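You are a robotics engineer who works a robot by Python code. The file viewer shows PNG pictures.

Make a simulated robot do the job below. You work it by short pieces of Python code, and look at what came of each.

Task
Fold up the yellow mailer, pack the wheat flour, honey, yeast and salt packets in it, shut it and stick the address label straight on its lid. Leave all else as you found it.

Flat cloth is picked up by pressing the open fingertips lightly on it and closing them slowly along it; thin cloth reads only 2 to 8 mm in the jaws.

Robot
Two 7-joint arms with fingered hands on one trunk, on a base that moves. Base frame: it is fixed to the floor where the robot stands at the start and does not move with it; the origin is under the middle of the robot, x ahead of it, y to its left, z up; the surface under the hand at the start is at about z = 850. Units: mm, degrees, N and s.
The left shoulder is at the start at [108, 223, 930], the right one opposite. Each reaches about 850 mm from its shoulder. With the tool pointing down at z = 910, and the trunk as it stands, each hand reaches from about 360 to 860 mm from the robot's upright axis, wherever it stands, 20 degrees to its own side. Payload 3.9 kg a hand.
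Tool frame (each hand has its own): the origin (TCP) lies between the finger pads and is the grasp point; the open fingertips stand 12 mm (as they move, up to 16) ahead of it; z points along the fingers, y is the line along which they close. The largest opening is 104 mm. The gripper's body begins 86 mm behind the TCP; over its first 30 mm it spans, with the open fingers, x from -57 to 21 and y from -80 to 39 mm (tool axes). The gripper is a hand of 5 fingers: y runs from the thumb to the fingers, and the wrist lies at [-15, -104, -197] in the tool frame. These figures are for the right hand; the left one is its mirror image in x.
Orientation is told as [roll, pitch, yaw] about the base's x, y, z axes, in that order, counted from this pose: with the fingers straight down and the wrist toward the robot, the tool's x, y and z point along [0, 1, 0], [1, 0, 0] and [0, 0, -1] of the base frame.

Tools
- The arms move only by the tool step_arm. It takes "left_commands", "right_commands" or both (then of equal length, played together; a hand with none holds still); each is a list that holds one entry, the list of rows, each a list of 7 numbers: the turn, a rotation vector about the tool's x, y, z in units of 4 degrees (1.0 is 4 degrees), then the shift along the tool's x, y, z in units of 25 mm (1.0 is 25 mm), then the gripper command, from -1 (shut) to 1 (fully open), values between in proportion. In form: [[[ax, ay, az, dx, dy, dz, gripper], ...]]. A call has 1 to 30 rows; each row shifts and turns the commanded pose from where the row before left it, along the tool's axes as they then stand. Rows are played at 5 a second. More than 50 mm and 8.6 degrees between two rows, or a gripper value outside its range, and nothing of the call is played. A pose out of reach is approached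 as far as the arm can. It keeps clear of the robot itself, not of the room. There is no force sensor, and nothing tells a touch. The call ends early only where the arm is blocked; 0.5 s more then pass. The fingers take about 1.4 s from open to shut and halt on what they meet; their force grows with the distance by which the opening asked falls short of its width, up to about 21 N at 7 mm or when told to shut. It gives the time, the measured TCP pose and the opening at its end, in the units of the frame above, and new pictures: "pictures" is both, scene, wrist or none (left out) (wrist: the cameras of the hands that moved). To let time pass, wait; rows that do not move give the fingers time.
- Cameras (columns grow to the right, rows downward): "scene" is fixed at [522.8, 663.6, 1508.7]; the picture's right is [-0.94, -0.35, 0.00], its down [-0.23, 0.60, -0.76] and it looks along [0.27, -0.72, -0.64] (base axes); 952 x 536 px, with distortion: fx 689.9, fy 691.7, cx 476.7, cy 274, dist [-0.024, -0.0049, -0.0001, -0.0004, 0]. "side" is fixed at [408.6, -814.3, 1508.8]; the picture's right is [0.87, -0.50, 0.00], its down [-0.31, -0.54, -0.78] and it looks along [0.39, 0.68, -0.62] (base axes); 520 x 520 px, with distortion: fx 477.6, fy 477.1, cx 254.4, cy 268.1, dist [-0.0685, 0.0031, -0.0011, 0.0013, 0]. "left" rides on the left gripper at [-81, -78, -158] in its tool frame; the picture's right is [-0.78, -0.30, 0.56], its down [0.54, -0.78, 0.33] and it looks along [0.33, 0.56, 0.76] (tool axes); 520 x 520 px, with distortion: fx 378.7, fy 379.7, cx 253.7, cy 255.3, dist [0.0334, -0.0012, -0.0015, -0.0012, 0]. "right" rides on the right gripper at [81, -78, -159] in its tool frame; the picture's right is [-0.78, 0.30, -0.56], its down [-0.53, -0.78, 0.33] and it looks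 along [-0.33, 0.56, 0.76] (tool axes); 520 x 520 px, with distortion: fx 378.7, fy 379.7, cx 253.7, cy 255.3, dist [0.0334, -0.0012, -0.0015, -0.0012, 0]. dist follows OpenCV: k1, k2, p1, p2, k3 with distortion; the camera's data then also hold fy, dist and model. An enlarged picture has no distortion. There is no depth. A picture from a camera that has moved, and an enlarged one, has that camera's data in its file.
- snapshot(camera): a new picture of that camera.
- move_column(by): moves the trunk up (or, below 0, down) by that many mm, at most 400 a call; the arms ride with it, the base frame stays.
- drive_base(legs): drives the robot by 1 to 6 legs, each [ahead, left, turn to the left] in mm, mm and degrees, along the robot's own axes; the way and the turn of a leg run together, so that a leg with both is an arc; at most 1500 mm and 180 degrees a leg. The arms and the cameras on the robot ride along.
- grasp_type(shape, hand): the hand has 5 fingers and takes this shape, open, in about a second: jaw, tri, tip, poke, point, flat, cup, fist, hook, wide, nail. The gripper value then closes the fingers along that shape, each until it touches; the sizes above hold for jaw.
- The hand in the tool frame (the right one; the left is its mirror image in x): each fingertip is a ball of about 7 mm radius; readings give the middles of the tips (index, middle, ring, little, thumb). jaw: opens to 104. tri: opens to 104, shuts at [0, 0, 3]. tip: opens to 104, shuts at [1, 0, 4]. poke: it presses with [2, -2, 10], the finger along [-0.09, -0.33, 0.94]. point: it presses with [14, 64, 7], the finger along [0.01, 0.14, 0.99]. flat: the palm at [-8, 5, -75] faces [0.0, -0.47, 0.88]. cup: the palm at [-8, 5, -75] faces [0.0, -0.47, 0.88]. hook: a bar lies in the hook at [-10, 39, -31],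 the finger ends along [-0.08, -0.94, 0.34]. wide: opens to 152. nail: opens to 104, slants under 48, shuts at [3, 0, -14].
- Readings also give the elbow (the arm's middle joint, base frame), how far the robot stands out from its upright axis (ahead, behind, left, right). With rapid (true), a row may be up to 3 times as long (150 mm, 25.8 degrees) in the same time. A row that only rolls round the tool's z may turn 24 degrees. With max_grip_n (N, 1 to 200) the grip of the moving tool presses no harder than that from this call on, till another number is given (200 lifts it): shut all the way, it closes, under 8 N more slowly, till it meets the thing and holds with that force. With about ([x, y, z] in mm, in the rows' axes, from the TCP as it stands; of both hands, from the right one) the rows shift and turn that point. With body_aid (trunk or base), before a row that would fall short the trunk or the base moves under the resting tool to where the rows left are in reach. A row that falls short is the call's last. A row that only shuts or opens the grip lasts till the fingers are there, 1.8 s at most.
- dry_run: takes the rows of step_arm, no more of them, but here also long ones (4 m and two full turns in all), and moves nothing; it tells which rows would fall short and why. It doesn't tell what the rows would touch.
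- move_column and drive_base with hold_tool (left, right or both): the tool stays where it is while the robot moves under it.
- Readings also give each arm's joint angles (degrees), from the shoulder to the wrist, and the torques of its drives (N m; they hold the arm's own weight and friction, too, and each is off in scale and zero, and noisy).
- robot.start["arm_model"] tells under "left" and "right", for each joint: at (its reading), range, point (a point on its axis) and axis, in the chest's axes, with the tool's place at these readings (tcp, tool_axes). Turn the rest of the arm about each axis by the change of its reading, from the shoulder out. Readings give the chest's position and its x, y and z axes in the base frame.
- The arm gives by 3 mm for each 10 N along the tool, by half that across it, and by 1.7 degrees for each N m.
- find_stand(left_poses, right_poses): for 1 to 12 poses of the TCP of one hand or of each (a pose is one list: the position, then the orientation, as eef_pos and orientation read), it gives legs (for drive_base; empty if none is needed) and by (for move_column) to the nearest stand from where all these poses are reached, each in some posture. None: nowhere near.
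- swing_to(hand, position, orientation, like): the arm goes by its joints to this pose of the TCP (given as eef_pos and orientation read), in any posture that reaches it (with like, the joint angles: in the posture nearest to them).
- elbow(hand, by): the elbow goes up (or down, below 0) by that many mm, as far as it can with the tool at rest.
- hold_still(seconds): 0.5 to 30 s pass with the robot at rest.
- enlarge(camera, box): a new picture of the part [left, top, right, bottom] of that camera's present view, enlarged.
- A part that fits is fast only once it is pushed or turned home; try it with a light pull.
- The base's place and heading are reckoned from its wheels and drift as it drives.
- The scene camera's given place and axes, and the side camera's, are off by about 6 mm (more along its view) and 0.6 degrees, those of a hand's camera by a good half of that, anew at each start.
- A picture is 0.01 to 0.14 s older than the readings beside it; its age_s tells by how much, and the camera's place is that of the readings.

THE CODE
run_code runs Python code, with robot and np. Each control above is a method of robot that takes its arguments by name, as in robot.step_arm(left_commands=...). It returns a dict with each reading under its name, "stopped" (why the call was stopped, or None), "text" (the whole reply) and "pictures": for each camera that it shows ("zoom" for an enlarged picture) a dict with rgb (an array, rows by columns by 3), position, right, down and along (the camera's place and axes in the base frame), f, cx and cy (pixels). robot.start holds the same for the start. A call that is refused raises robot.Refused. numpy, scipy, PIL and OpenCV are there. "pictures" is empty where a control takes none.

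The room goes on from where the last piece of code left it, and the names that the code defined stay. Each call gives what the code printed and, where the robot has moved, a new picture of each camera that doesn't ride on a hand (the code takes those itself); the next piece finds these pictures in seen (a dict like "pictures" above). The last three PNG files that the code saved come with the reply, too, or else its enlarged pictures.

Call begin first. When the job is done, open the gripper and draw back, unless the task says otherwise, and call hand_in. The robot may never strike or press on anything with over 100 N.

Request:
begin()

```text
The code runs in /workdir/runs/start0.
time: 0.0
left_eef_pos: [571.1, 197.9, 1143.9]
left_orientation: [0.0, 0.1, -0.1]
left_width: 103.6
left_shape: jaw
left_fingertips: [[-6.0, 57.9, 3.3], [11.0, 59.3, 3.4], [27.5, 59.3, -0.1], [43.0, 57.1, -18.4], [-0.7, -58.9, 1.6]]
left_joint angles: [143.6, 27.6, -59.1, 67.9, 74.8, -115.4, 36.0]
left_joint torques: [12.09, -1.38, 5.47, -0.27, -0.45, 0.83, 0.01]
left_elbow: [351.0, 360.9, 1100.6]
right_eef_pos: [550.8, -289.2, 1099.6]
right_orientation: [0.0, 0.2, 0.1]
right_width: 103.6
right_shape: jaw
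right_fingertips: [[5.8, 58.7, 3.0], [-11.7, 58.8, 3.7], [-27.4, 58.9, 0.4], [-42.8, 57.7, -19.1], [0.2, -59.0, 1.9]]
right_joint angles: [137.6, 43.4, -56.2, 80.9, -102.3, 115.3, -147.4]
right_joint torques: [13.12, -3.32, 2.97, -1.04, -0.53, -0.75, -0.01]
right_elbow: [322.1, -436.7, 1054.0]
trunk travel left (down, up): [-75.0, 316.0]
robot x, y, heading: [0.6, -0.9, 0.1]
stands out: [647.0, 451.0, 439.0, 515.0]
chest position: [74.1, 1.0, 943.2]
chest axes: [[0.9373, 0.0002, -0.3485], [0.0, 1.0, 0.0005], [0.3485, -0.0005, 0.9373]]
at 0 s; pictures: scene, side
```

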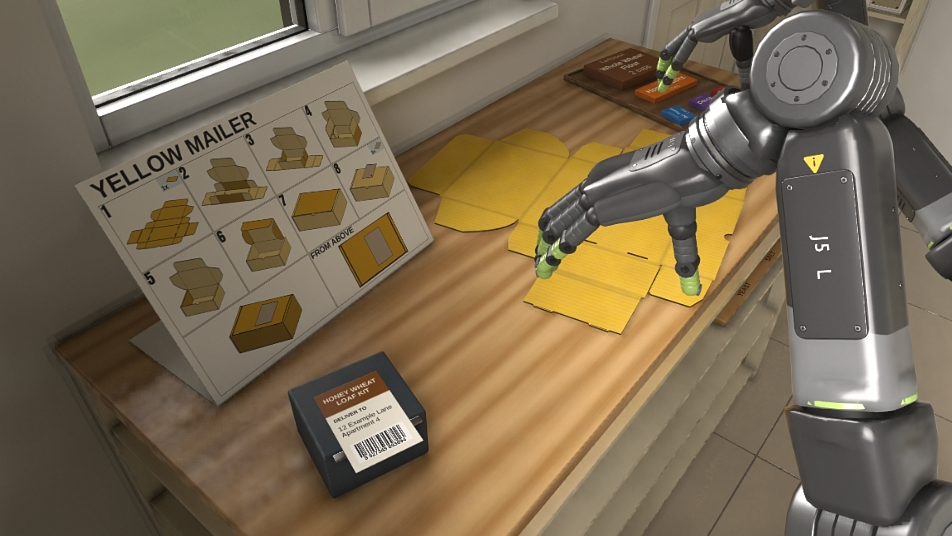

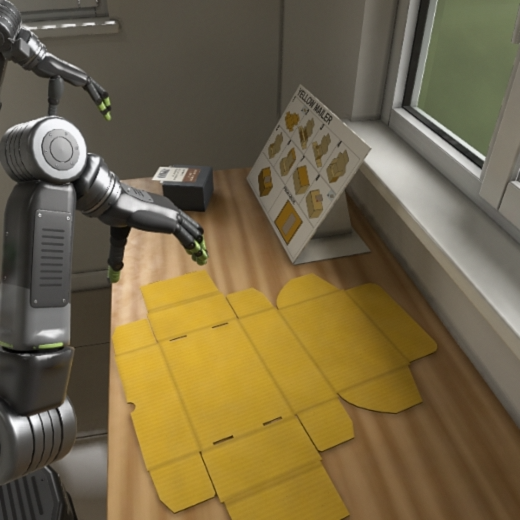

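```python
from PIL import Image
import json
def save(p,name):
    Image.fromarray(np.asarray(p['rgb']).astype(np.uint8)).save(name)
print(robot.start.keys())
print(robot.start['text'])
print(robot.start['arm_model'])
r=robot.enlarge(camera='scene',box=[70,50,440,410]); save(r['pictures']['zoom'],'a.png')
print({k:v for k,v in r['pictures']['zoom'].items() if k!='rgb'}, r['pictures']['zoom']['rgb'].shape)
r=robot.enlarge(camera='scene',box=[550,20,780,150]); save(r['pictures']['zoom'],'b.png')
r=robot.enlarge(camera='scene',box=[270,330,450,510]); save(r['pictures']['zoom'],'c.png')
```

```text
dict_keys(['stopped', 'text', 'time', 'left_eef_pos', 'left_orientation', 'left_width', 'left_shape', 'left_fingertips', 'left_joint angles', 'left_joint torques', 'left_elbow', 'right_eef_pos', 'right_orientation', 'right_width', 'right_shape', 'right_fingertips', 'right_joint angles', 'right_joint torques', 'right_elbow', 'trunk travel left (down, up)', 'robot x, y, heading', 'stands out', 'chest position', 'chest axes', 'pictures', 'arm_model'])
time: 0.0
left_eef_pos: [571.1, 197.9, 1143.9]
left_orientation: [0.0, 0.1, -0.1]
left_width: 103.6
left_shape: jaw
left_fingertips: [[-6.0, 57.9, 3.3], [11.0, 59.3, 3.4], [27.5, 59.3, -0.1], [43.0, 57.1, -18.4], [-0.7, -58.9, 1.6]]
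left_joint angles: [143.6, 27.6, -59.1, 67.9, 74.8, -115.4, 36.0]
left_joint torques: [12.09, -1.38, 5.47, -0.27, -0.45, 0.83, 0.01]
left_elbow: [351.0, 360.9, 1100.6]
right_eef_pos: [550.8, -289.2, 1099.6]
right_orientation: [0.0, 0.2, 0.1]
right_width: 103.6
right_shape: jaw
right_fingertips: [[5.8, 58.7, 3.0], [-11.7, 58.8, 3.7], [-27.4, 58.9, 0.4], [-42.8, 57.7, -19.1], [0.2, -59.0, 1.9]]
right_joint angles: [137.6, 43.4, -56.2, 80.9, -102.3, 115.3, -147.4]
right_joint torques: [13.12, -3.32, 2.97, -1.04, -0.53, -0.75, -0.01]
right_elbow: [322.1, -436.7, 1054.0]
trunk travel left (down, up): [-75.0, 316.0]
robot x, y, heading: [0.6, -0.9, 0.1]
stands out: [647.0, 451.0, 439.0, 515.0]
chest position: [74.1, 1.0, 943.2]
chest axes: [[0.9373, 0.0002, -0.3485], [0.0, 1.0, 0.0005], [0.3485, -0.0005, 0.9373]]
{'left': {'at': [143.61, 27.57, -59.09, 67.89, 74.81, -115.43, 35.96], 'range': [[-66.0, 170.0], [-23.0, 147.0], [-147.0, 147.0], [2.0, 144.0], [-164.0, 164.0], [-115.0, 115.0], [-172.0, 172.0]], 'point': [[36.7, 154.0, -0.2], [36.7, 223.5, -0.3], [88.2, 269.0, 70.0], [204.7, 360.0, 246.5], [218.6, 323.0, 337.0], [224.8, 214.0, 511.3], [271.2, 214.0, 481.8]], 'axis': [[-0.0002, -1.0, 0.0005], [-0.807, 0.0004, 0.5906], [-0.5236, -0.463, -0.7151], [0.8327, -0.4557, -0.3146], [-0.0302, 0.53, -0.8475], [-0.3154, -0.8096, -0.4951], [-0.8437, 0.0004, 0.5369]], 'slides': [False, False, False, False, False, False, False], 'tcp': [391.8, 198.9, 363.2], 'tool_axes': [[0.0002, 1.0, -0.0004], [0.9365, 0.0, 0.3507], [0.3507, -0.0004, -0.9365]]}, 'right': {'at': [137.56, 43.42, -56.16, 80.93, -102.3, 115.29, -147.4], 'range': [[-66.0, 170.0], [-23.0, 147.0], [-147.0, 147.0], [2.0, 144.0], [-164.0, 164.0], [-115.0, 115.0], [-172.0, 172.0]], 'point': [[36.7, -153.1, -0.1], [36.7, -222.6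, -0.1], [84.6, -290.1, 52.8], [196.0, -435.7, 192.1], [210.5, -403.9, 284.6], [220.6, -303.7, 463.8], [266.9, -303.7, 434.3]], 'axis': [[-0.0002, -1.0, 0.0005], [0.7403, -0.0004, -0.6723], [0.4882, -0.6872, 0.538], [-0.8723, -0.4042, 0.2752], [0.049, 0.4877, 0.8716], [-0.2895, 0.8422, -0.4549], [0.8434, -0.0003, -0.5373]], 'slides': [False, False, False, False, False, False, False], 'tcp': [387.5, -288.7, 315.6], 'tool_axes': [[0.0, 1.0, -0.0006], [0.9367, 0.0001, 0.3502], [0.3502, -0.0005, -0.9367]]}}
{'position': array([ 522.8,  663.6, 1508.7]), 'right': array([-0.9368, -0.3498,  0.    ]), 'down': array([-0.2255,  0.6038, -0.7645]), 'along': array([ 0.2675, -0.7162, -0.6446]), 'f': 1020.1, 'cx': 733.4, 'cy': 334.1, 'age_s': 0.091} (537, 952, 3)
at 0 s; pictures: a.png, b.png, c.png
```

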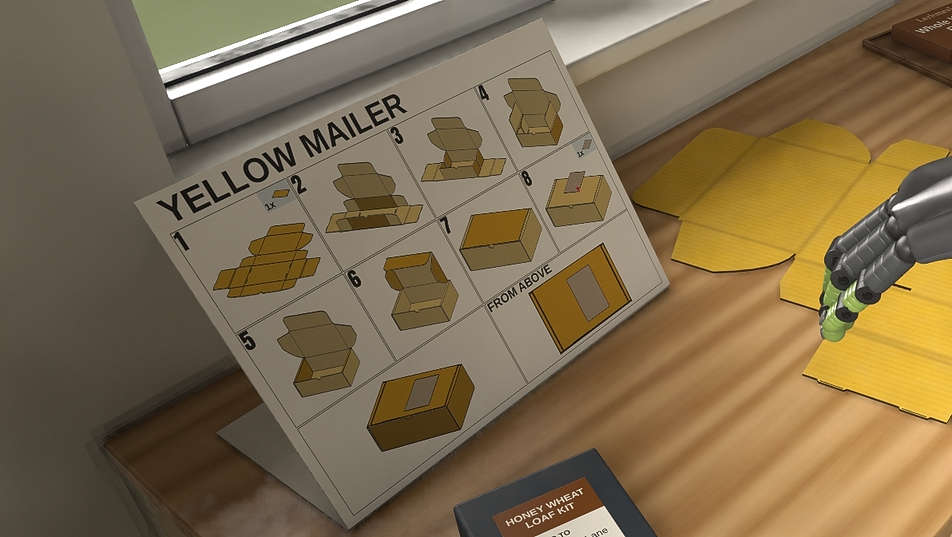

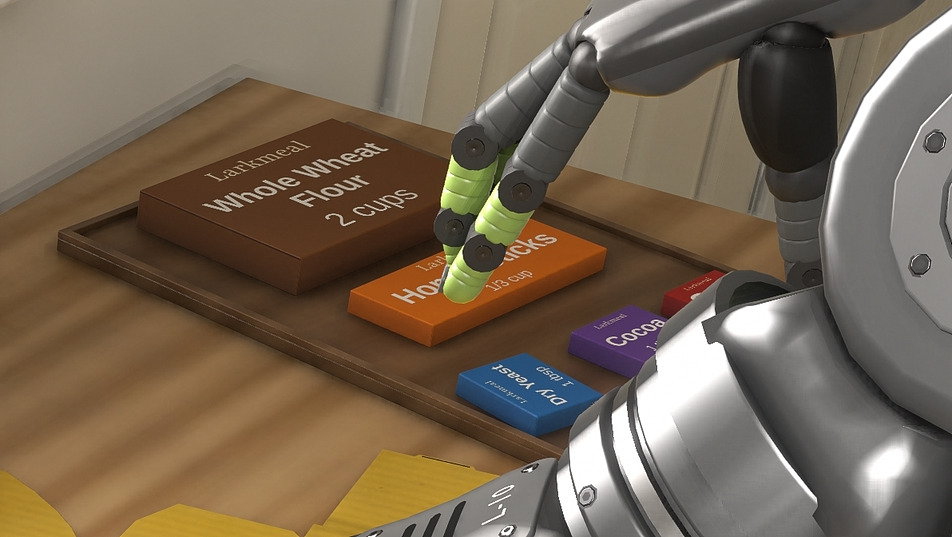

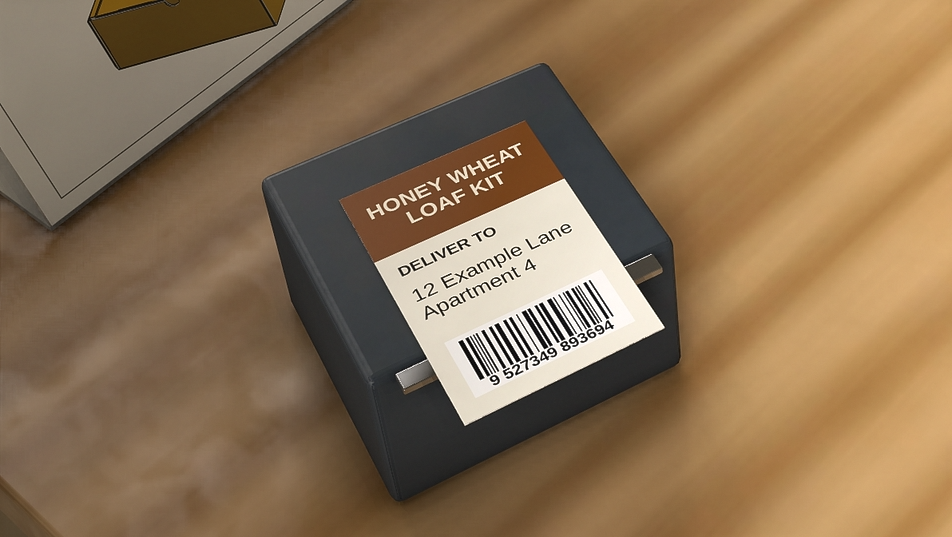

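```python
r=robot.enlarge(camera='scene',box=[110,130,290,260]); save(r['pictures']['zoom'],'a.png')
r=robot.enlarge(camera='scene',box=[250,90,420,240]); save(r['pictures']['zoom'],'b.png')
r=robot.enlarge(camera='scene',box=[150,200,420,360]); save(r['pictures']['zoom'],'c.png')
```

```text
at 0 s; pictures: a.png, b.png, c.png
```

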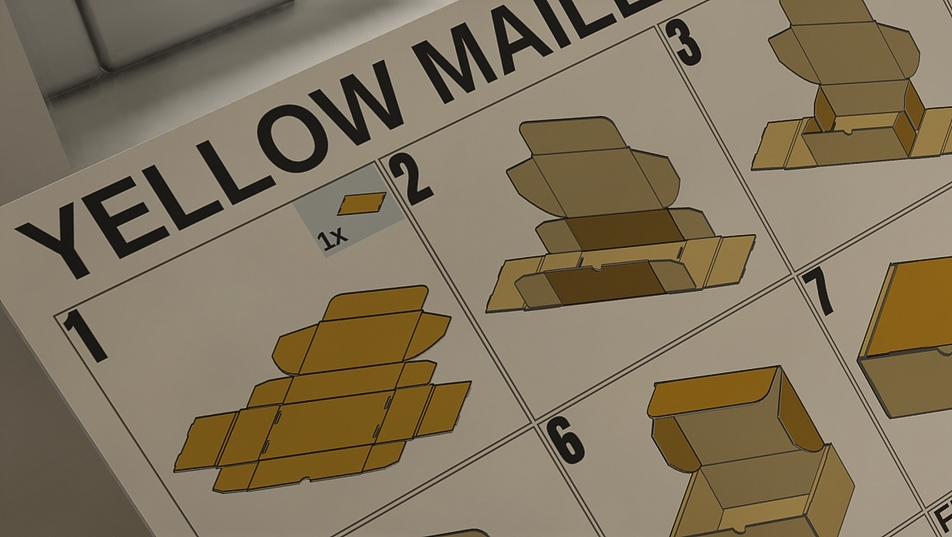

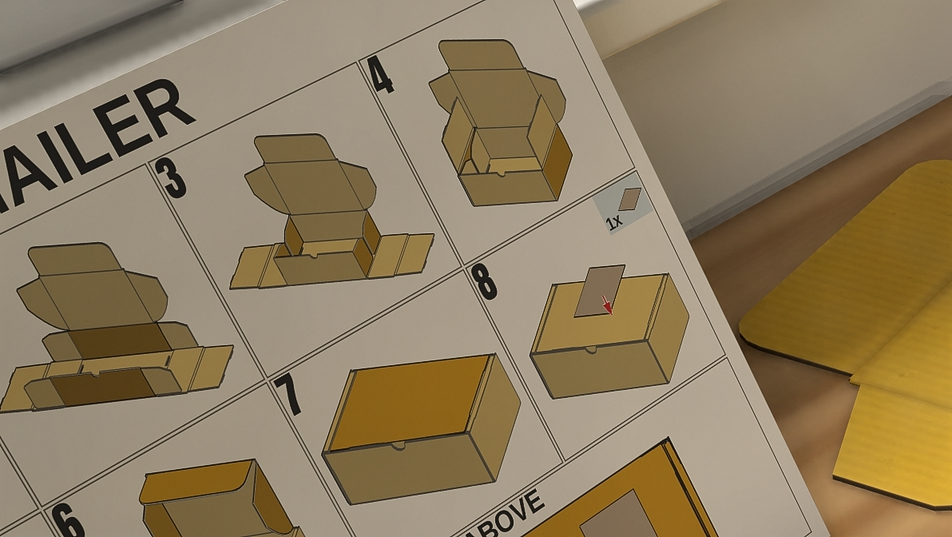

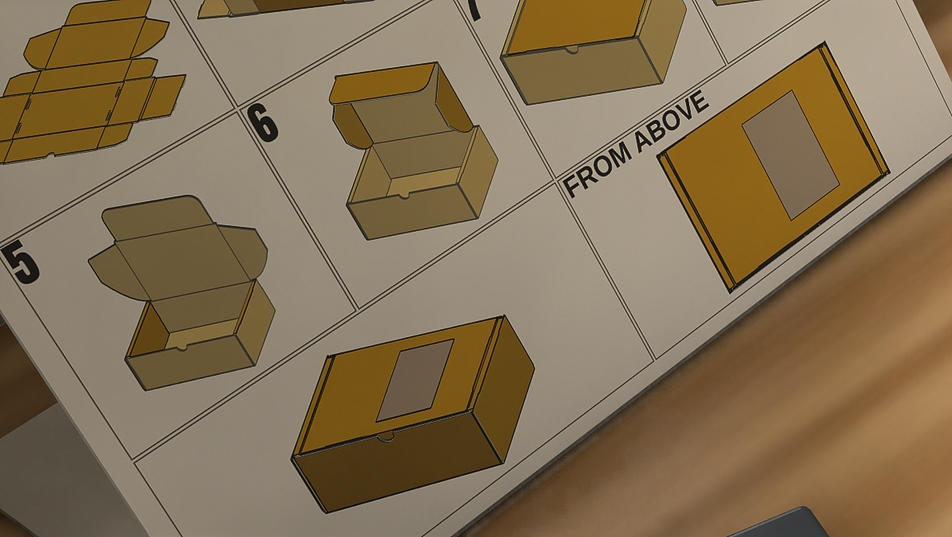

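```python
r=robot.snapshot(camera='left'); save(r['pictures']['left'],'a.png')
print({k:v for k,v in r['pictures']['left'].items() if k!='rgb'})
r=robot.snapshot(camera='right'); save(r['pictures']['right'],'b.png')
print({k:v for k,v in r['pictures']['right'].items() if k!='rgb'})
r=robot.enlarge(camera='side',box=[100,250,450,520]); save(r['pictures']['zoom'],'c.png')
```

```text
{'position': array([ 492.3,  115.8, 1302.2]), 'right': array([-0.2977, -0.776 , -0.556 ]), 'down': array([-0.778 ,  0.5348, -0.3299]), 'along': array([ 0.5534,  0.3343, -0.763 ]), 'f': 378.7, 'cx': 253.7, 'cy': 255.3, 'fy': 379.7, 'dist': array([ 0.0334, -0.0012, -0.0015, -0.0012,  0.    ]), 'model': 'radial', 'age_s': 0.074}
{'position': array([ 471.8, -209.6, 1259.7]), 'right': array([ 0.2969, -0.7763,  0.5561]), 'down': array([-0.778 , -0.5343, -0.3305]), 'along': array([ 0.5537, -0.3345, -0.7626]), 'f': 378.7, 'cx': 253.7, 'cy': 255.3, 'fy': 379.7, 'dist': array([ 0.0334, -0.0012, -0.0015, -0.0012,  0.    ]), 'model': 'radial', 'age_s': 0.103}
at 0 s; pictures: a.png, b.png, c.png
```

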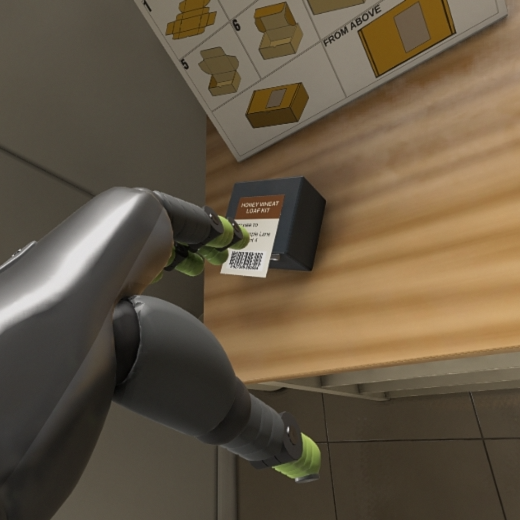

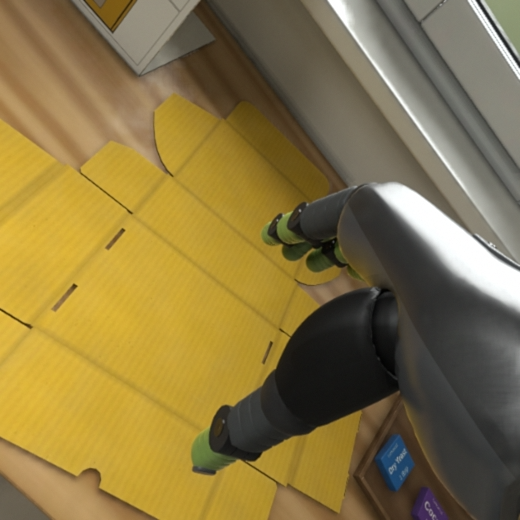

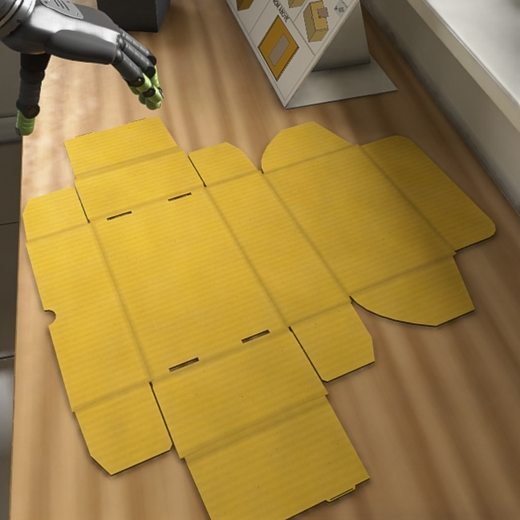

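```python
import cv2
from scipy.spatial.transform import Rotation as Rot
from PIL import ImageDraw
np.set_printoptions(precision=1,suppress=True,linewidth=160)
def proj(p,P):
    P=np.atleast_2d(np.asarray(P,float))
    d=P-np.asarray(p['position'])
    z=d@np.asarray(p['along']); x=d@np.asarray(p['right'])/z; y=d@np.asarray(p['down'])/z
    if 'dist' in p and p['dist'] is not None:
        k1,k2,p1,p2,k3=p['dist']; r2=x*x+y*y
        s=1+k1*r2+k2*r2*r2+k3*r2**3
        x,y=x*s+2*p1*x*y+p2*(r2+2*x*x), y*s+p1*(r2+2*y*y)+2*p2*x*y
        bad=(r2>1.6)|(z<=0)
    else: bad=z<=0
    u=p['f']*x+p['cx']; v=p.get('fy',p['f'])*y+p['cy']
    u[bad]=-1e4; v[bad]=-1e4
    return np.stack([u,v],1)
def ray(p,uv):
    x=(uv[0]-p['cx'])/p['f']; y=(uv[1]-p['cy'])/p.get('fy',p['f'])
    if 'dist' in p and p['dist'] is not None:
        K=np.eye(3); x,y=cv2.undistortPoints(np.array([[[x,y]]],float),K,np.array(p['dist'],float))[0,0]
    d=np.asarray(p['along'])+x*np.asarray(p['right'])+y*np.asarray(p['down'])
    return np.asarray(p['position'],float),d/np.linalg.norm(d)
def onz(p,uv,z):
    o,d=ray(p,uv); return o+d*(z-o[2])/d[2]
def tri(obs):
    A=np.zeros((3,3));b=np.zeros(3)
    for p,uv in obs:
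        o,d=ray(p,uv); M=np.eye(3)-np.outer(d,d); A+=M; b+=M@o
    X=np.linalg.solve(A,b)
    res=[np.linalg.norm(np.cross(X-ray(p,uv)[0],ray(p,uv)[1])) for p,uv in obs]
    return X,np.array(res)
def topview(p,z,xr,yr,s=1.5,name=None,grid=50):
    # image up = +x, image right = -y
    H=int((xr[1]-xr[0])*s); W=int((yr[1]-yr[0])*s)
    X=xr[1]-(np.arange(H)+.5)/s; Y=yr[1]-(np.arange(W)+.5)/s
    XX,YY=np.meshgrid(X,Y,indexing='ij')
    uv=proj(p,np.stack([XX.ravel(),YY.ravel(),np.full(XX.size,z)],1))
    im=cv2.remap(np.asarray(p['rgb']).astype(np.uint8),uv[:,0].reshape(H,W).astype(np.float32),uv[:,1].reshape(H,W).astype(np.float32),cv2.INTER_CUBIC)
    I=Image.fromarray(im); D=ImageDraw.Draw(I)
    if grid:
        for x in range(int(np.ceil(xr[0]/grid))*grid,int(xr[1])+1,grid):
            D.text((2,(xr[1]-x)*s-5),str(x),fill=(0,255,255))
            for y in range(int(np.ceil(yr[0]/grid))*grid,int(yr[1])+1,grid):
                u=(yr[1]-y)*s; v=(xr[1]-x)*s
                D.line([u-3,v,u+3,v],fill=(0,0,255)); D.line([u,v-3,u,v+3],fill=(0,0,255))
        for y in range(int(np.ceil(yr[0]/grid))*grid,int(yr[1])+1,grid):
            D.text(((yr[1]-y)*s-8,2),str(y),fill=(0,255,255))
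    if name: I.save(name)
    return I
pS=r['pictures']['zoom']
pR=robot.snapshot(camera='right')['pictures']['right']
pC=robot.enlarge(camera='scene',box=[390,100,770,350])['pictures']['zoom']
topview(pS,852,(400,1000),(-550,150),1.4,'a.png')
topview(pR,852,(400,1000),(-550,150),1.4,'b.png')
topview(pC,852,(400,1000),(-550,150),1.4,'c.png')
```

```text
at 0 s; pictures: a.png, b.png, c.png
```

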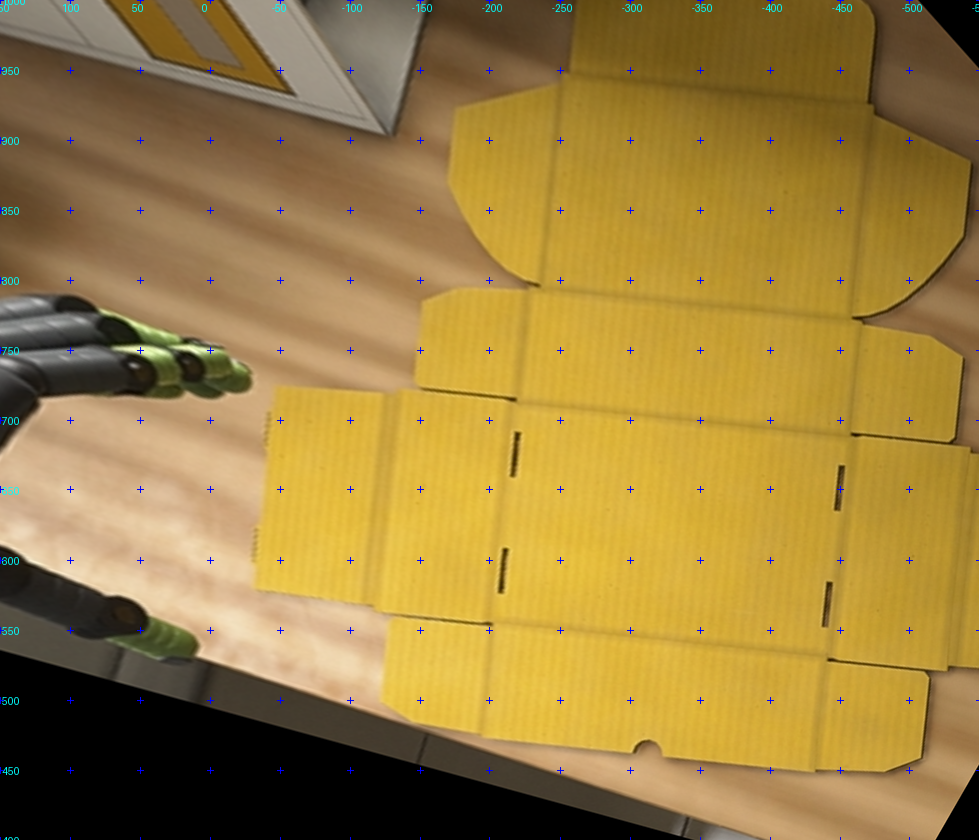

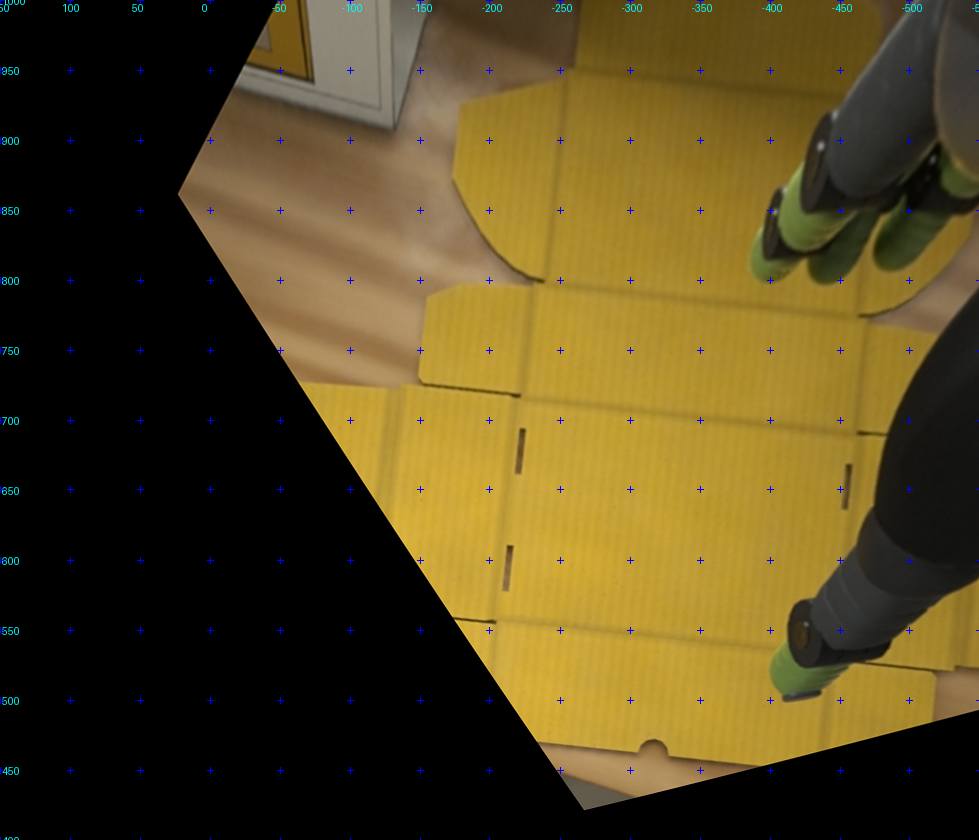

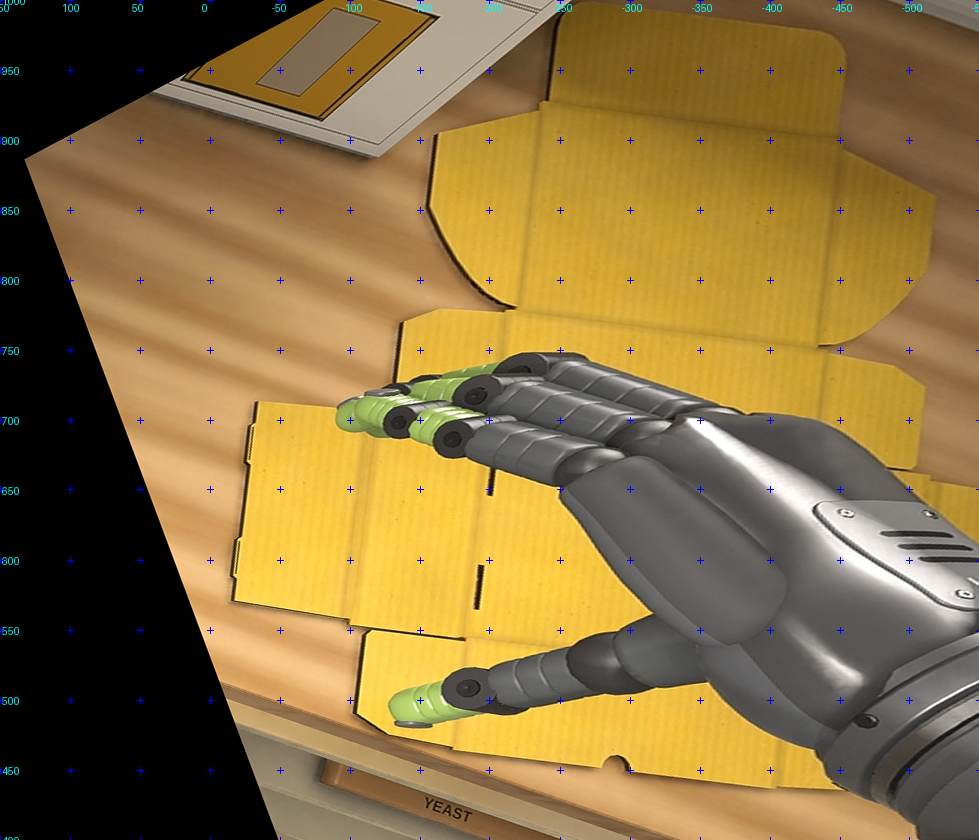

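```python
r=robot.enlarge(camera='scene',box=[640,200,840,400]); save(r['pictures']['zoom'],'a.png')
r=robot.enlarge(camera='right',box=[340,380,480,520]); save(r['pictures']['zoom'],'b.png')
r=robot.enlarge(camera='side',box=[0,260,260,520]); save(r['pictures']['zoom'],'c.png')
```

```text
at 0 s; pictures: a.png, b.png, c.png
```

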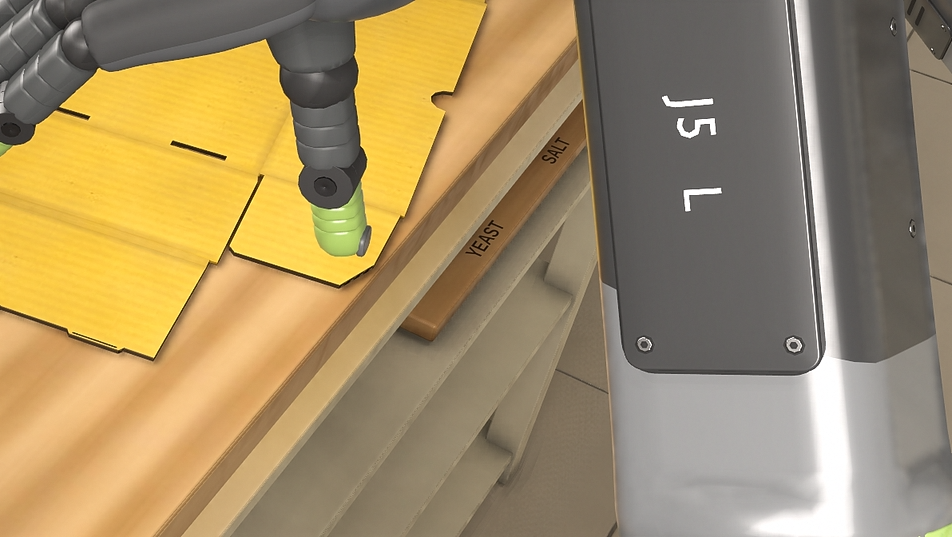

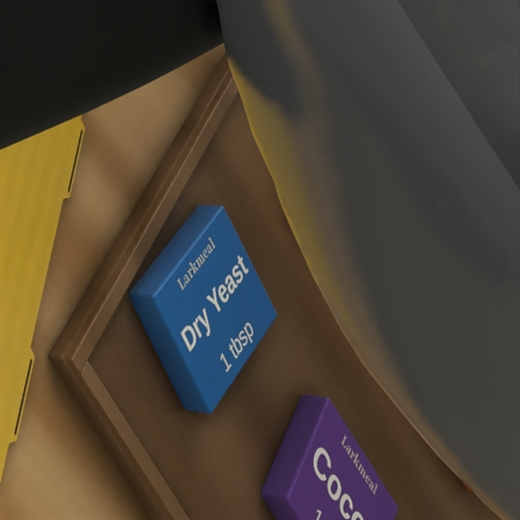

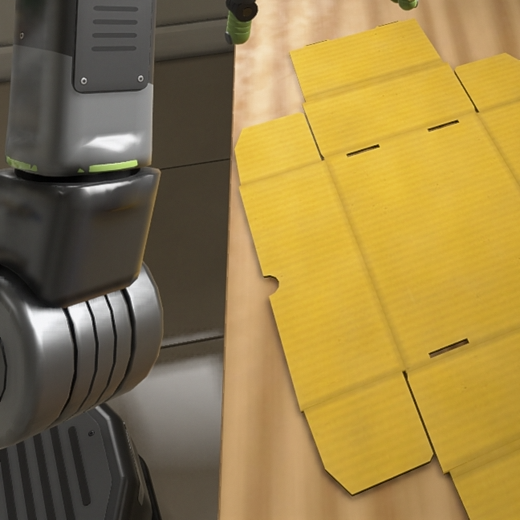

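```python
R0=np.array([[0,1,0],[1,0,0],[0,0,-1.]]).T
def ori2R(o): return Rot.from_euler('xyz',o,degrees=True).as_matrix()@R0
def R2ori(R): return Rot.from_matrix(R@R0.T).as_euler('xyz',degrees=True)
ST={'last':robot.start}
GR={'left':1.0,'right':1.0}
def upd(r):
    if 'left_eef_pos' in r: ST['last']=r
    return r
def pose(h,r=None):
    r=r or ST['last']; return np.array(r[h+'_eef_pos'],float),ori2R(r[h+'_orientation'])
def tips(h,r=None):
    r=r or ST['last']; p,R=pose(h,r); return p+np.array(r[h+'_fingertips'])@R.T
def show(r=None,hands=('left','right')):
    r=r or ST['last']
    print('t',r['time'],'stopped:',r['stopped'],'base',r['robot x, y, heading'],'chest',r['chest position'])
    for h in hands:
        print(' ',h,r[h+'_eef_pos'],r[h+'_orientation'],'w',r[h+'_width'],r[h+'_shape'],'q',r[h+'_joint angles'],'elb',r[h+'_elbow'])
r=upd(robot.move_column(by=250)); print(r['text'])
```

```text
time: 3.9
left_eef_pos: [572.7, 197.1, 1392.4]
left_orientation: [-0.1, -0.1, -0.1]
left_width: 103.6
left_shape: jaw
left_fingertips: [[-6.0, 57.9, 3.3], [11.0, 59.3, 3.4], [27.5, 59.3, -0.1], [43.0, 57.1, -18.4], [-0.7, -58.9, 1.6]]
left_joint angles: [114.0, 15.4, -41.9, 49.5, 48.3, -111.1, 19.9]
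left_joint torques: [15.33, -1.04, 3.62, 1.08, -0.27, 0.82, 0.0]
left_elbow: [302.8, 296.4, 1346.6]
right_eef_pos: [552.4, -290.5, 1349.0]
right_orientation: [0.2, -0.2, 0.0]
right_width: 103.6
right_shape: jaw
right_fingertips: [[5.8, 58.7, 3.0], [-11.7, 58.8, 3.7], [-27.4, 58.9, 0.4], [-42.8, 57.7, -19.1], [0.2, -59.0, 1.9]]
right_joint angles: [118.1, 38.2, -68.4, 65.6, -103.7, 100.4, -155.4]
right_joint torques: [15.99, -3.02, 3.73, -0.11, -0.43, -0.7, 0.04]
right_elbow: [250.2, -412.0, 1340.2]
trunk travel left (down, up): [-325.0, 66.0]
robot x, y, heading: [0.6, -0.9, 0.1]
stands out: [648.0, 351.0, 373.0, 486.0]
chest position: [-23.1, -0.2, 1209.2]
chest axes: [[0.9998, 0.0, -0.0201], [0.0, 1.0, 0.0006], [0.0201, -0.0006, 0.9998]]
at 4 s; pictures: scene, side
```

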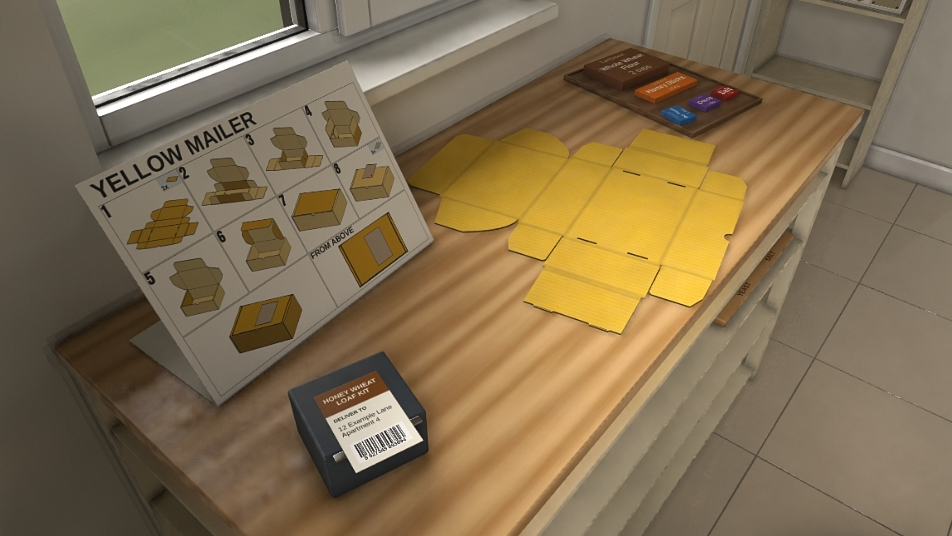

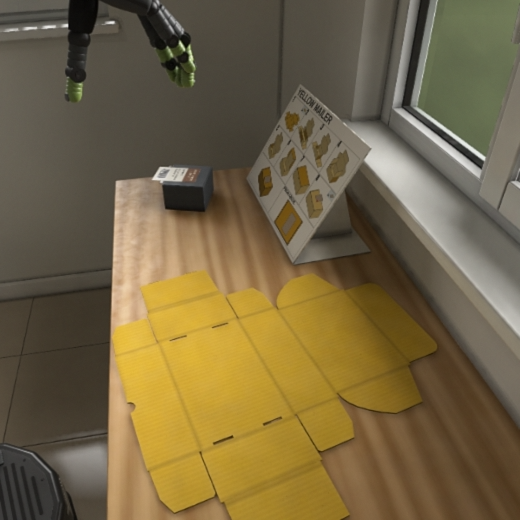

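```python
S0={}
S0['scene']=seen['scene']; S0['side']=seen['side']
r=robot.enlarge(camera='scene',box=[555,30,775,150]); save(r['pictures']['zoom'],'a.png'); S0['tray']=r['pictures']['zoom']
r=robot.enlarge(camera='scene',box=[400,120,770,340]); save(r['pictures']['zoom'],'b.png'); S0['mail']=r['pictures']['zoom']
r=robot.enlarge(camera='scene',box=[660,200,860,340]); save(r['pictures']['zoom'],'c.png')
```

```text
at 4 s; pictures: a.png, b.png, c.png
```

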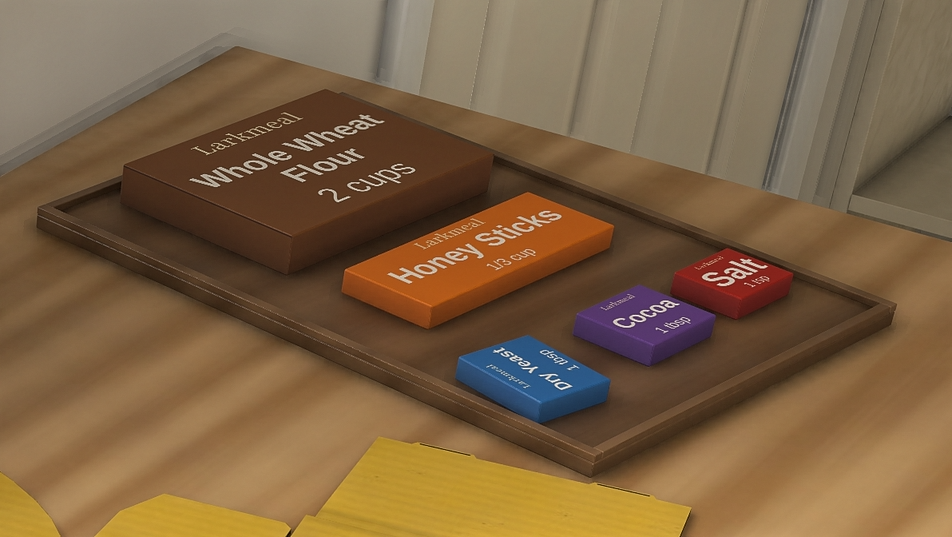

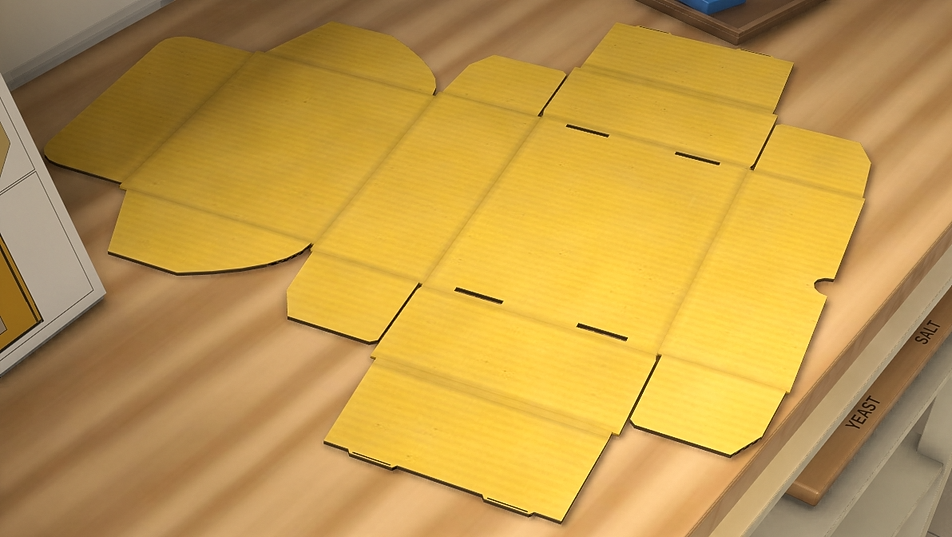

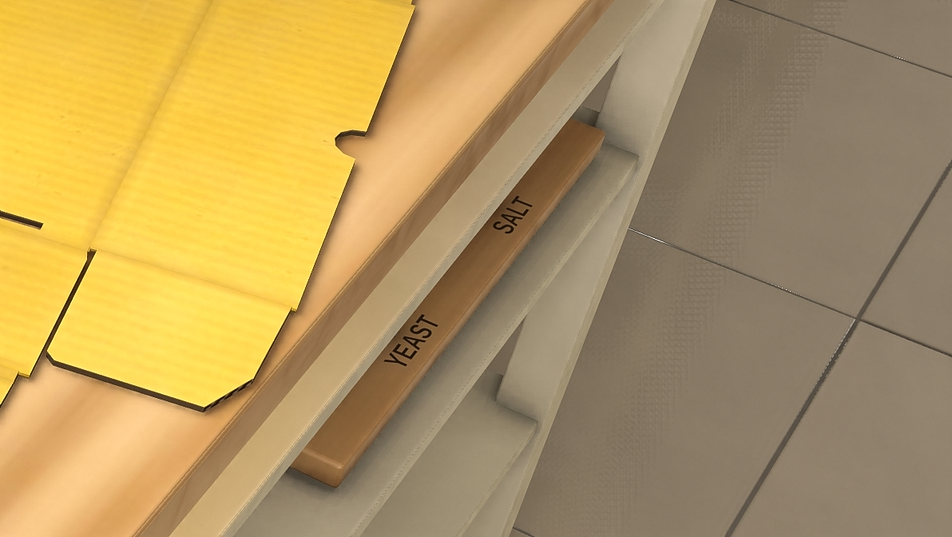

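```python
CMD={h:pose(h) for h in ('left','right')}
def sync(hands=('left','right')):
    for h in hands: CMD[h]=pose(h)
def mkrows(start,seq):
    p,R=start; rows=[]
    for (p2,R2,g) in seq:
        d=R.T@(np.asarray(p2)-p)/25.; a=np.degrees(Rot.from_matrix(R.T@R2).as_rotvec())/4.
        rows.append([*map(float,a),*map(float,d),float(np.clip(g,-1,1))]); p,R=np.asarray(p2,float),R2
    return rows
def lerp(a,b,t):
    p=a[0]+(np.asarray(b[0])-a[0])*t
    rv=Rot.from_matrix(a[1].T@b[1]).as_rotvec()
    return p,a[1]@Rot.from_rotvec(rv*t).as_matrix()
def nsteps(a,b,v,w):
    return max(1,int(np.ceil(max(np.linalg.norm(np.asarray(b[0])-a[0])/v,np.degrees(Rot.from_matrix(a[1].T@b[1]).magnitude())/w)-1e-6)))
def play(seqs,pictures=None,quiet=False,**kw):
    # seqs: {hand:[(p,R,g),...]} equal length
    n=len(next(iter(seqs.values()))); r=None
    for i in range(0,n,30):
        a={}
        for h,s in seqs.items(): a[h+'_commands']=[mkrows(CMD[h],s[i:i+30])]
        if pictures and i+30>=n: a['pictures']=pictures
        r=upd(robot.step_arm(**a,**kw))
        for h,s in seqs.items():
            e=s[i:i+30][-1]; CMD[h]=(np.asarray(e[0],float),e[1]); GR[h]=e[2]
        if r['stopped']:
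            print('STOPPED:',r['stopped']); sync(list(seqs)); break
    if not quiet:
        for h in seqs:
            p,R=pose(h); e=seqs[h][-1]
            print(h,'at',p,R2ori(R),'err',p-e[0],'%.1f deg'%np.degrees(Rot.from_matrix(R.T@e[1]).magnitude()),'w',r[h+'_width'])
    return r
def go(left=None,right=None,v=30,w=7,**kw):
    # each: waypoint (p,R[,g]) or list of them (equal counts)
    W={}
    for h,x in (('left',left),('right',right)):
        if x is None: continue
        W[h]=x if isinstance(x,list) else [x]
    cur={h:CMD[h] for h in W}; g={h:GR[h] for h in W}; seqs={h:[] for h in W}
    for k in range(max(len(x) for x in W.values())):
        tg={}
        for h in W:
            x=W[h][min(k,len(W[h])-1)]
            tg[h]=(np.asarray(x[0],float) if x[0] is not None else cur[h][0], x[1] if x[1] is not None else cur[h][1], x[2] if len(x)>2 and x[2] is not None else g[h])
        n=max(nsteps(cur[h],tg[h],v,w) for h in W)
        for h in W:
            for i in range(1,n+1):
                p,R=lerp(cur[h],tg[h],i/n); seqs[h].append((p,R,g[h]+(tg[h][2]-g[h])*i/n))
            cur[h]=tg[h][:2]; g[h]=tg[h][2]
    return play(seqs,**kw)
def dry(h,wps,start=None):
    st=start or CMD[h]
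    seq=[(np.asarray(x[0],float),x[1],GR[h]) for x in wps]
    r=robot.dry_run(**{h+'_commands':[mkrows(st,seq)]}); return r['text']
def snap(c,name=None):
    p=robot.snapshot(camera=c)['pictures'][c]
    if name: save(p,name)
    return p
def zoom(c,box,name=None):
    p=robot.enlarge(camera=c,box=[int(b) for b in box])['pictures']['zoom']
    if name: save(p,name)
    return p
r=go(right=([420,-290,1250],ori2R([0,25,0])),left=([450,200,1300],ori2R([0,20,0])),pictures='wrist')
show()
save(r['pictures']['right'],'a.png'); save(r['pictures']['left'],'b.png')
```

```text
left at [ 445.4  201.6 1303.1] [ 0.1 20.  -0.1] err [-4.6  1.6  3.1] 0.2 deg w 103.6
right at [ 418.2 -290.2 1250.1] [ 0.  25.2  0. ] err [-1.8 -0.2  0.1] 0.2 deg w 103.6
t 6.4 stopped: None base [0.6, -0.9, 0.1] chest [-23.7, -0.1, 1212.2]
  left [445.4, 201.6, 1303.1] [0.1, 20.0, -0.1] w 103.6 jaw q [119.7, 36.6, -74.4, 80.4, 96.0, -113.7, 46.3] elb [254.7, 402.7, 1349.1]
  right [418.2, -290.2, 1250.1] [0.0, 25.2, 0.0] w 103.6 jaw q [124.5, 51.9, -89.1, 88.8, -76.6, 108.0, -140.9] elb [194.2, -468.8, 1328.8]
at 6 s; pictures: scene, side, a.png, b.png
```

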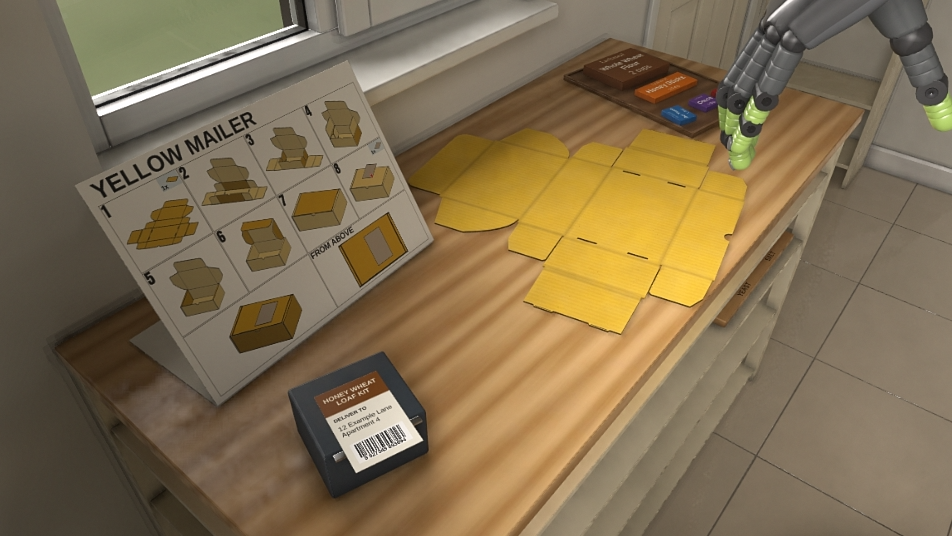

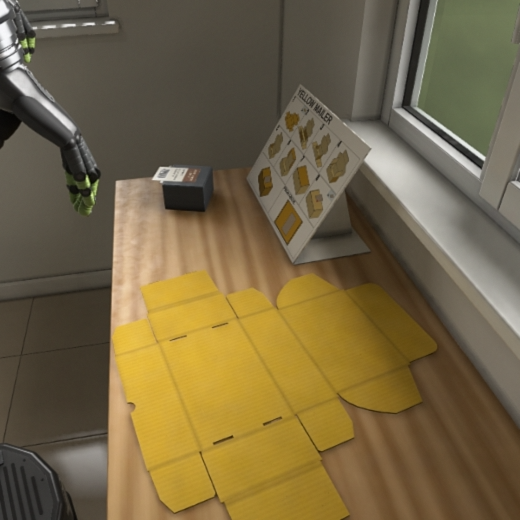

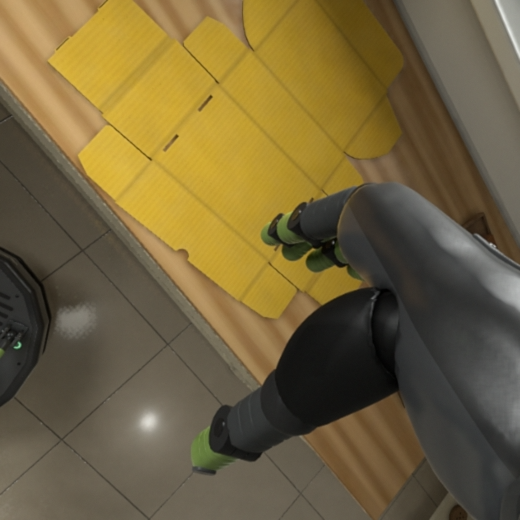

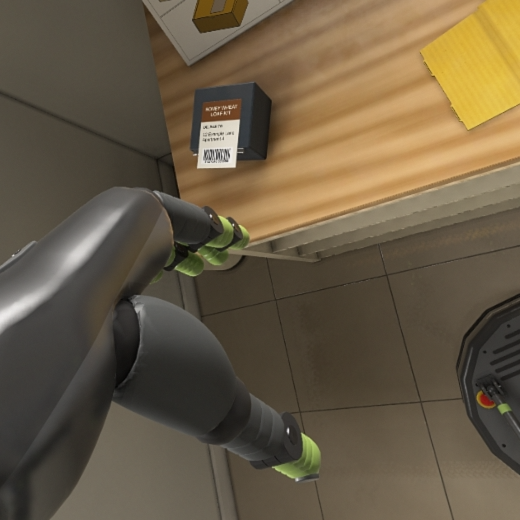

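```python
pr=r['pictures']['right']; pl=r['pictures']['left']
for z in (100,200,300): print(z,onz(pr,(50,310),z),onz(pr,(35,272),z),onz(pl,(457,370),z),onz(pl,(468,322),z))
print(onz(pr,(0,80),850),onz(pr,(330,460),850),onz(pl,(250,243),850),onz(pl,(519,167),850))
for i in range(2):
    r=play({'left':[(*CMD['left'],1)]*2,'right':[(*CMD['right'],1)]*2})
```

```text
100 [ 163.1 -204.8  100. ] [ 241.7 -108.3  100. ] [135.  217.9 100. ] [247.  110.4 100. ]
200 [ 182.  -205.1  200. ] [ 254.7 -115.8  200. ] [156.1 210.8 200. ] [260.  111.1 200. ]
300 [ 200.9 -205.3  300. ] [ 267.7 -123.3  300. ] [177.2 203.6 300. ] [272.9 111.7 300. ]
[525.   -5.7 850. ] [ 294.5 -745.4  850. ] [629.9 346.7 850. ] [494.9 -51.3 850. ]
left at [ 445.7  201.9 1303.1] [ 0.  20.   0.1] err [-4.3  1.9  3.1] 0.1 deg w 103.6
right at [ 416.6 -287.4 1253.1] [ 0.  25.2  0. ] err [-3.4  2.6  3.1] 0.2 deg w 103.6
left at [ 445.7  201.7 1302.9] [ 0.1 20.   0.1] err [-4.3  1.7  2.9] 0.1 deg w 103.6
right at [ 416.6 -287.4 1253. ] [ 0.  25.2  0. ] err [-3.4  2.6  3. ] 0.2 deg w 103.6
at 8 s; pictures: scene, side
```

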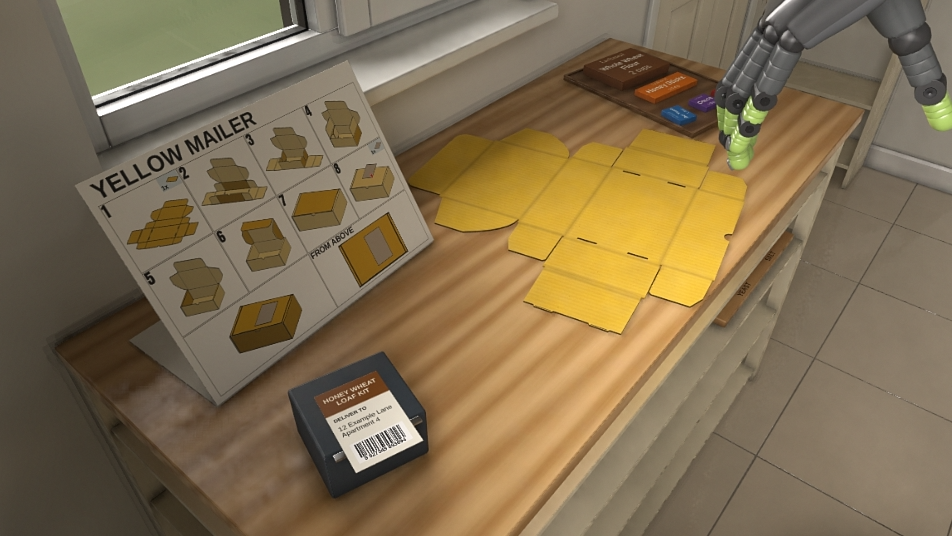

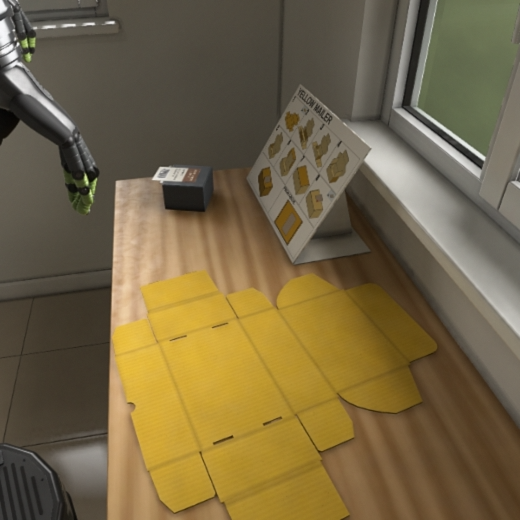

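```python
r=upd(robot.drive_base(legs=[[0,0,-14],[90,-175,0]])); print(r['text']); sync()
```

```text
time: 11.0
left_eef_pos: [526.7, -106.5, 1303.2]
left_orientation: [0.1, 20.1, -14.0]
left_width: 103.6
left_shape: jaw
left_fingertips: [[-6.0, 57.9, 3.3], [11.0, 59.3, 3.4], [27.5, 59.3, -0.1], [43.0, 57.1, -18.4], [-0.7, -58.9, 1.6]]
left_joint angles: [119.7, 36.6, -74.4, 80.2, 95.9, -113.7, 46.1]
left_joint torques: [13.24, -1.32, 7.0, -0.98, -0.2, 0.26, 0.01]
left_elbow: [390.8, 137.7, 1348.7]
right_eef_pos: [378.9, -573.9, 1252.2]
right_orientation: [0.0, 25.1, -14.0]
right_width: 103.6
right_shape: jaw
right_fingertips: [[5.8, 58.7, 3.0], [-11.7, 58.8, 3.7], [-27.4, 58.9, 0.4], [-42.8, 57.7, -19.1], [0.2, -59.0, 1.9]]
right_joint angles: [124.7, 51.9, -89.0, 88.9, -76.4, 108.3, -140.7]
right_joint torques: [13.19, -3.96, 4.71, -1.98, -0.31, -0.28, 0.03]
right_elbow: [120.8, -693.2, 1328.7]
trunk travel left (down, up): [-325.0, 66.0]
robot x, y, heading: [44.2, -193.5, -14.2]
stands out: [532.0, 351.0, 477.0, 537.0]
chest position: [22.7, -188.0, 1210.0]
chest axes: [[0.9698, -0.2431, -0.0188], [0.2432, 0.97, 0.0008], [0.018, -0.0054, 0.9998]]
at 11 s; pictures: scene, side
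```

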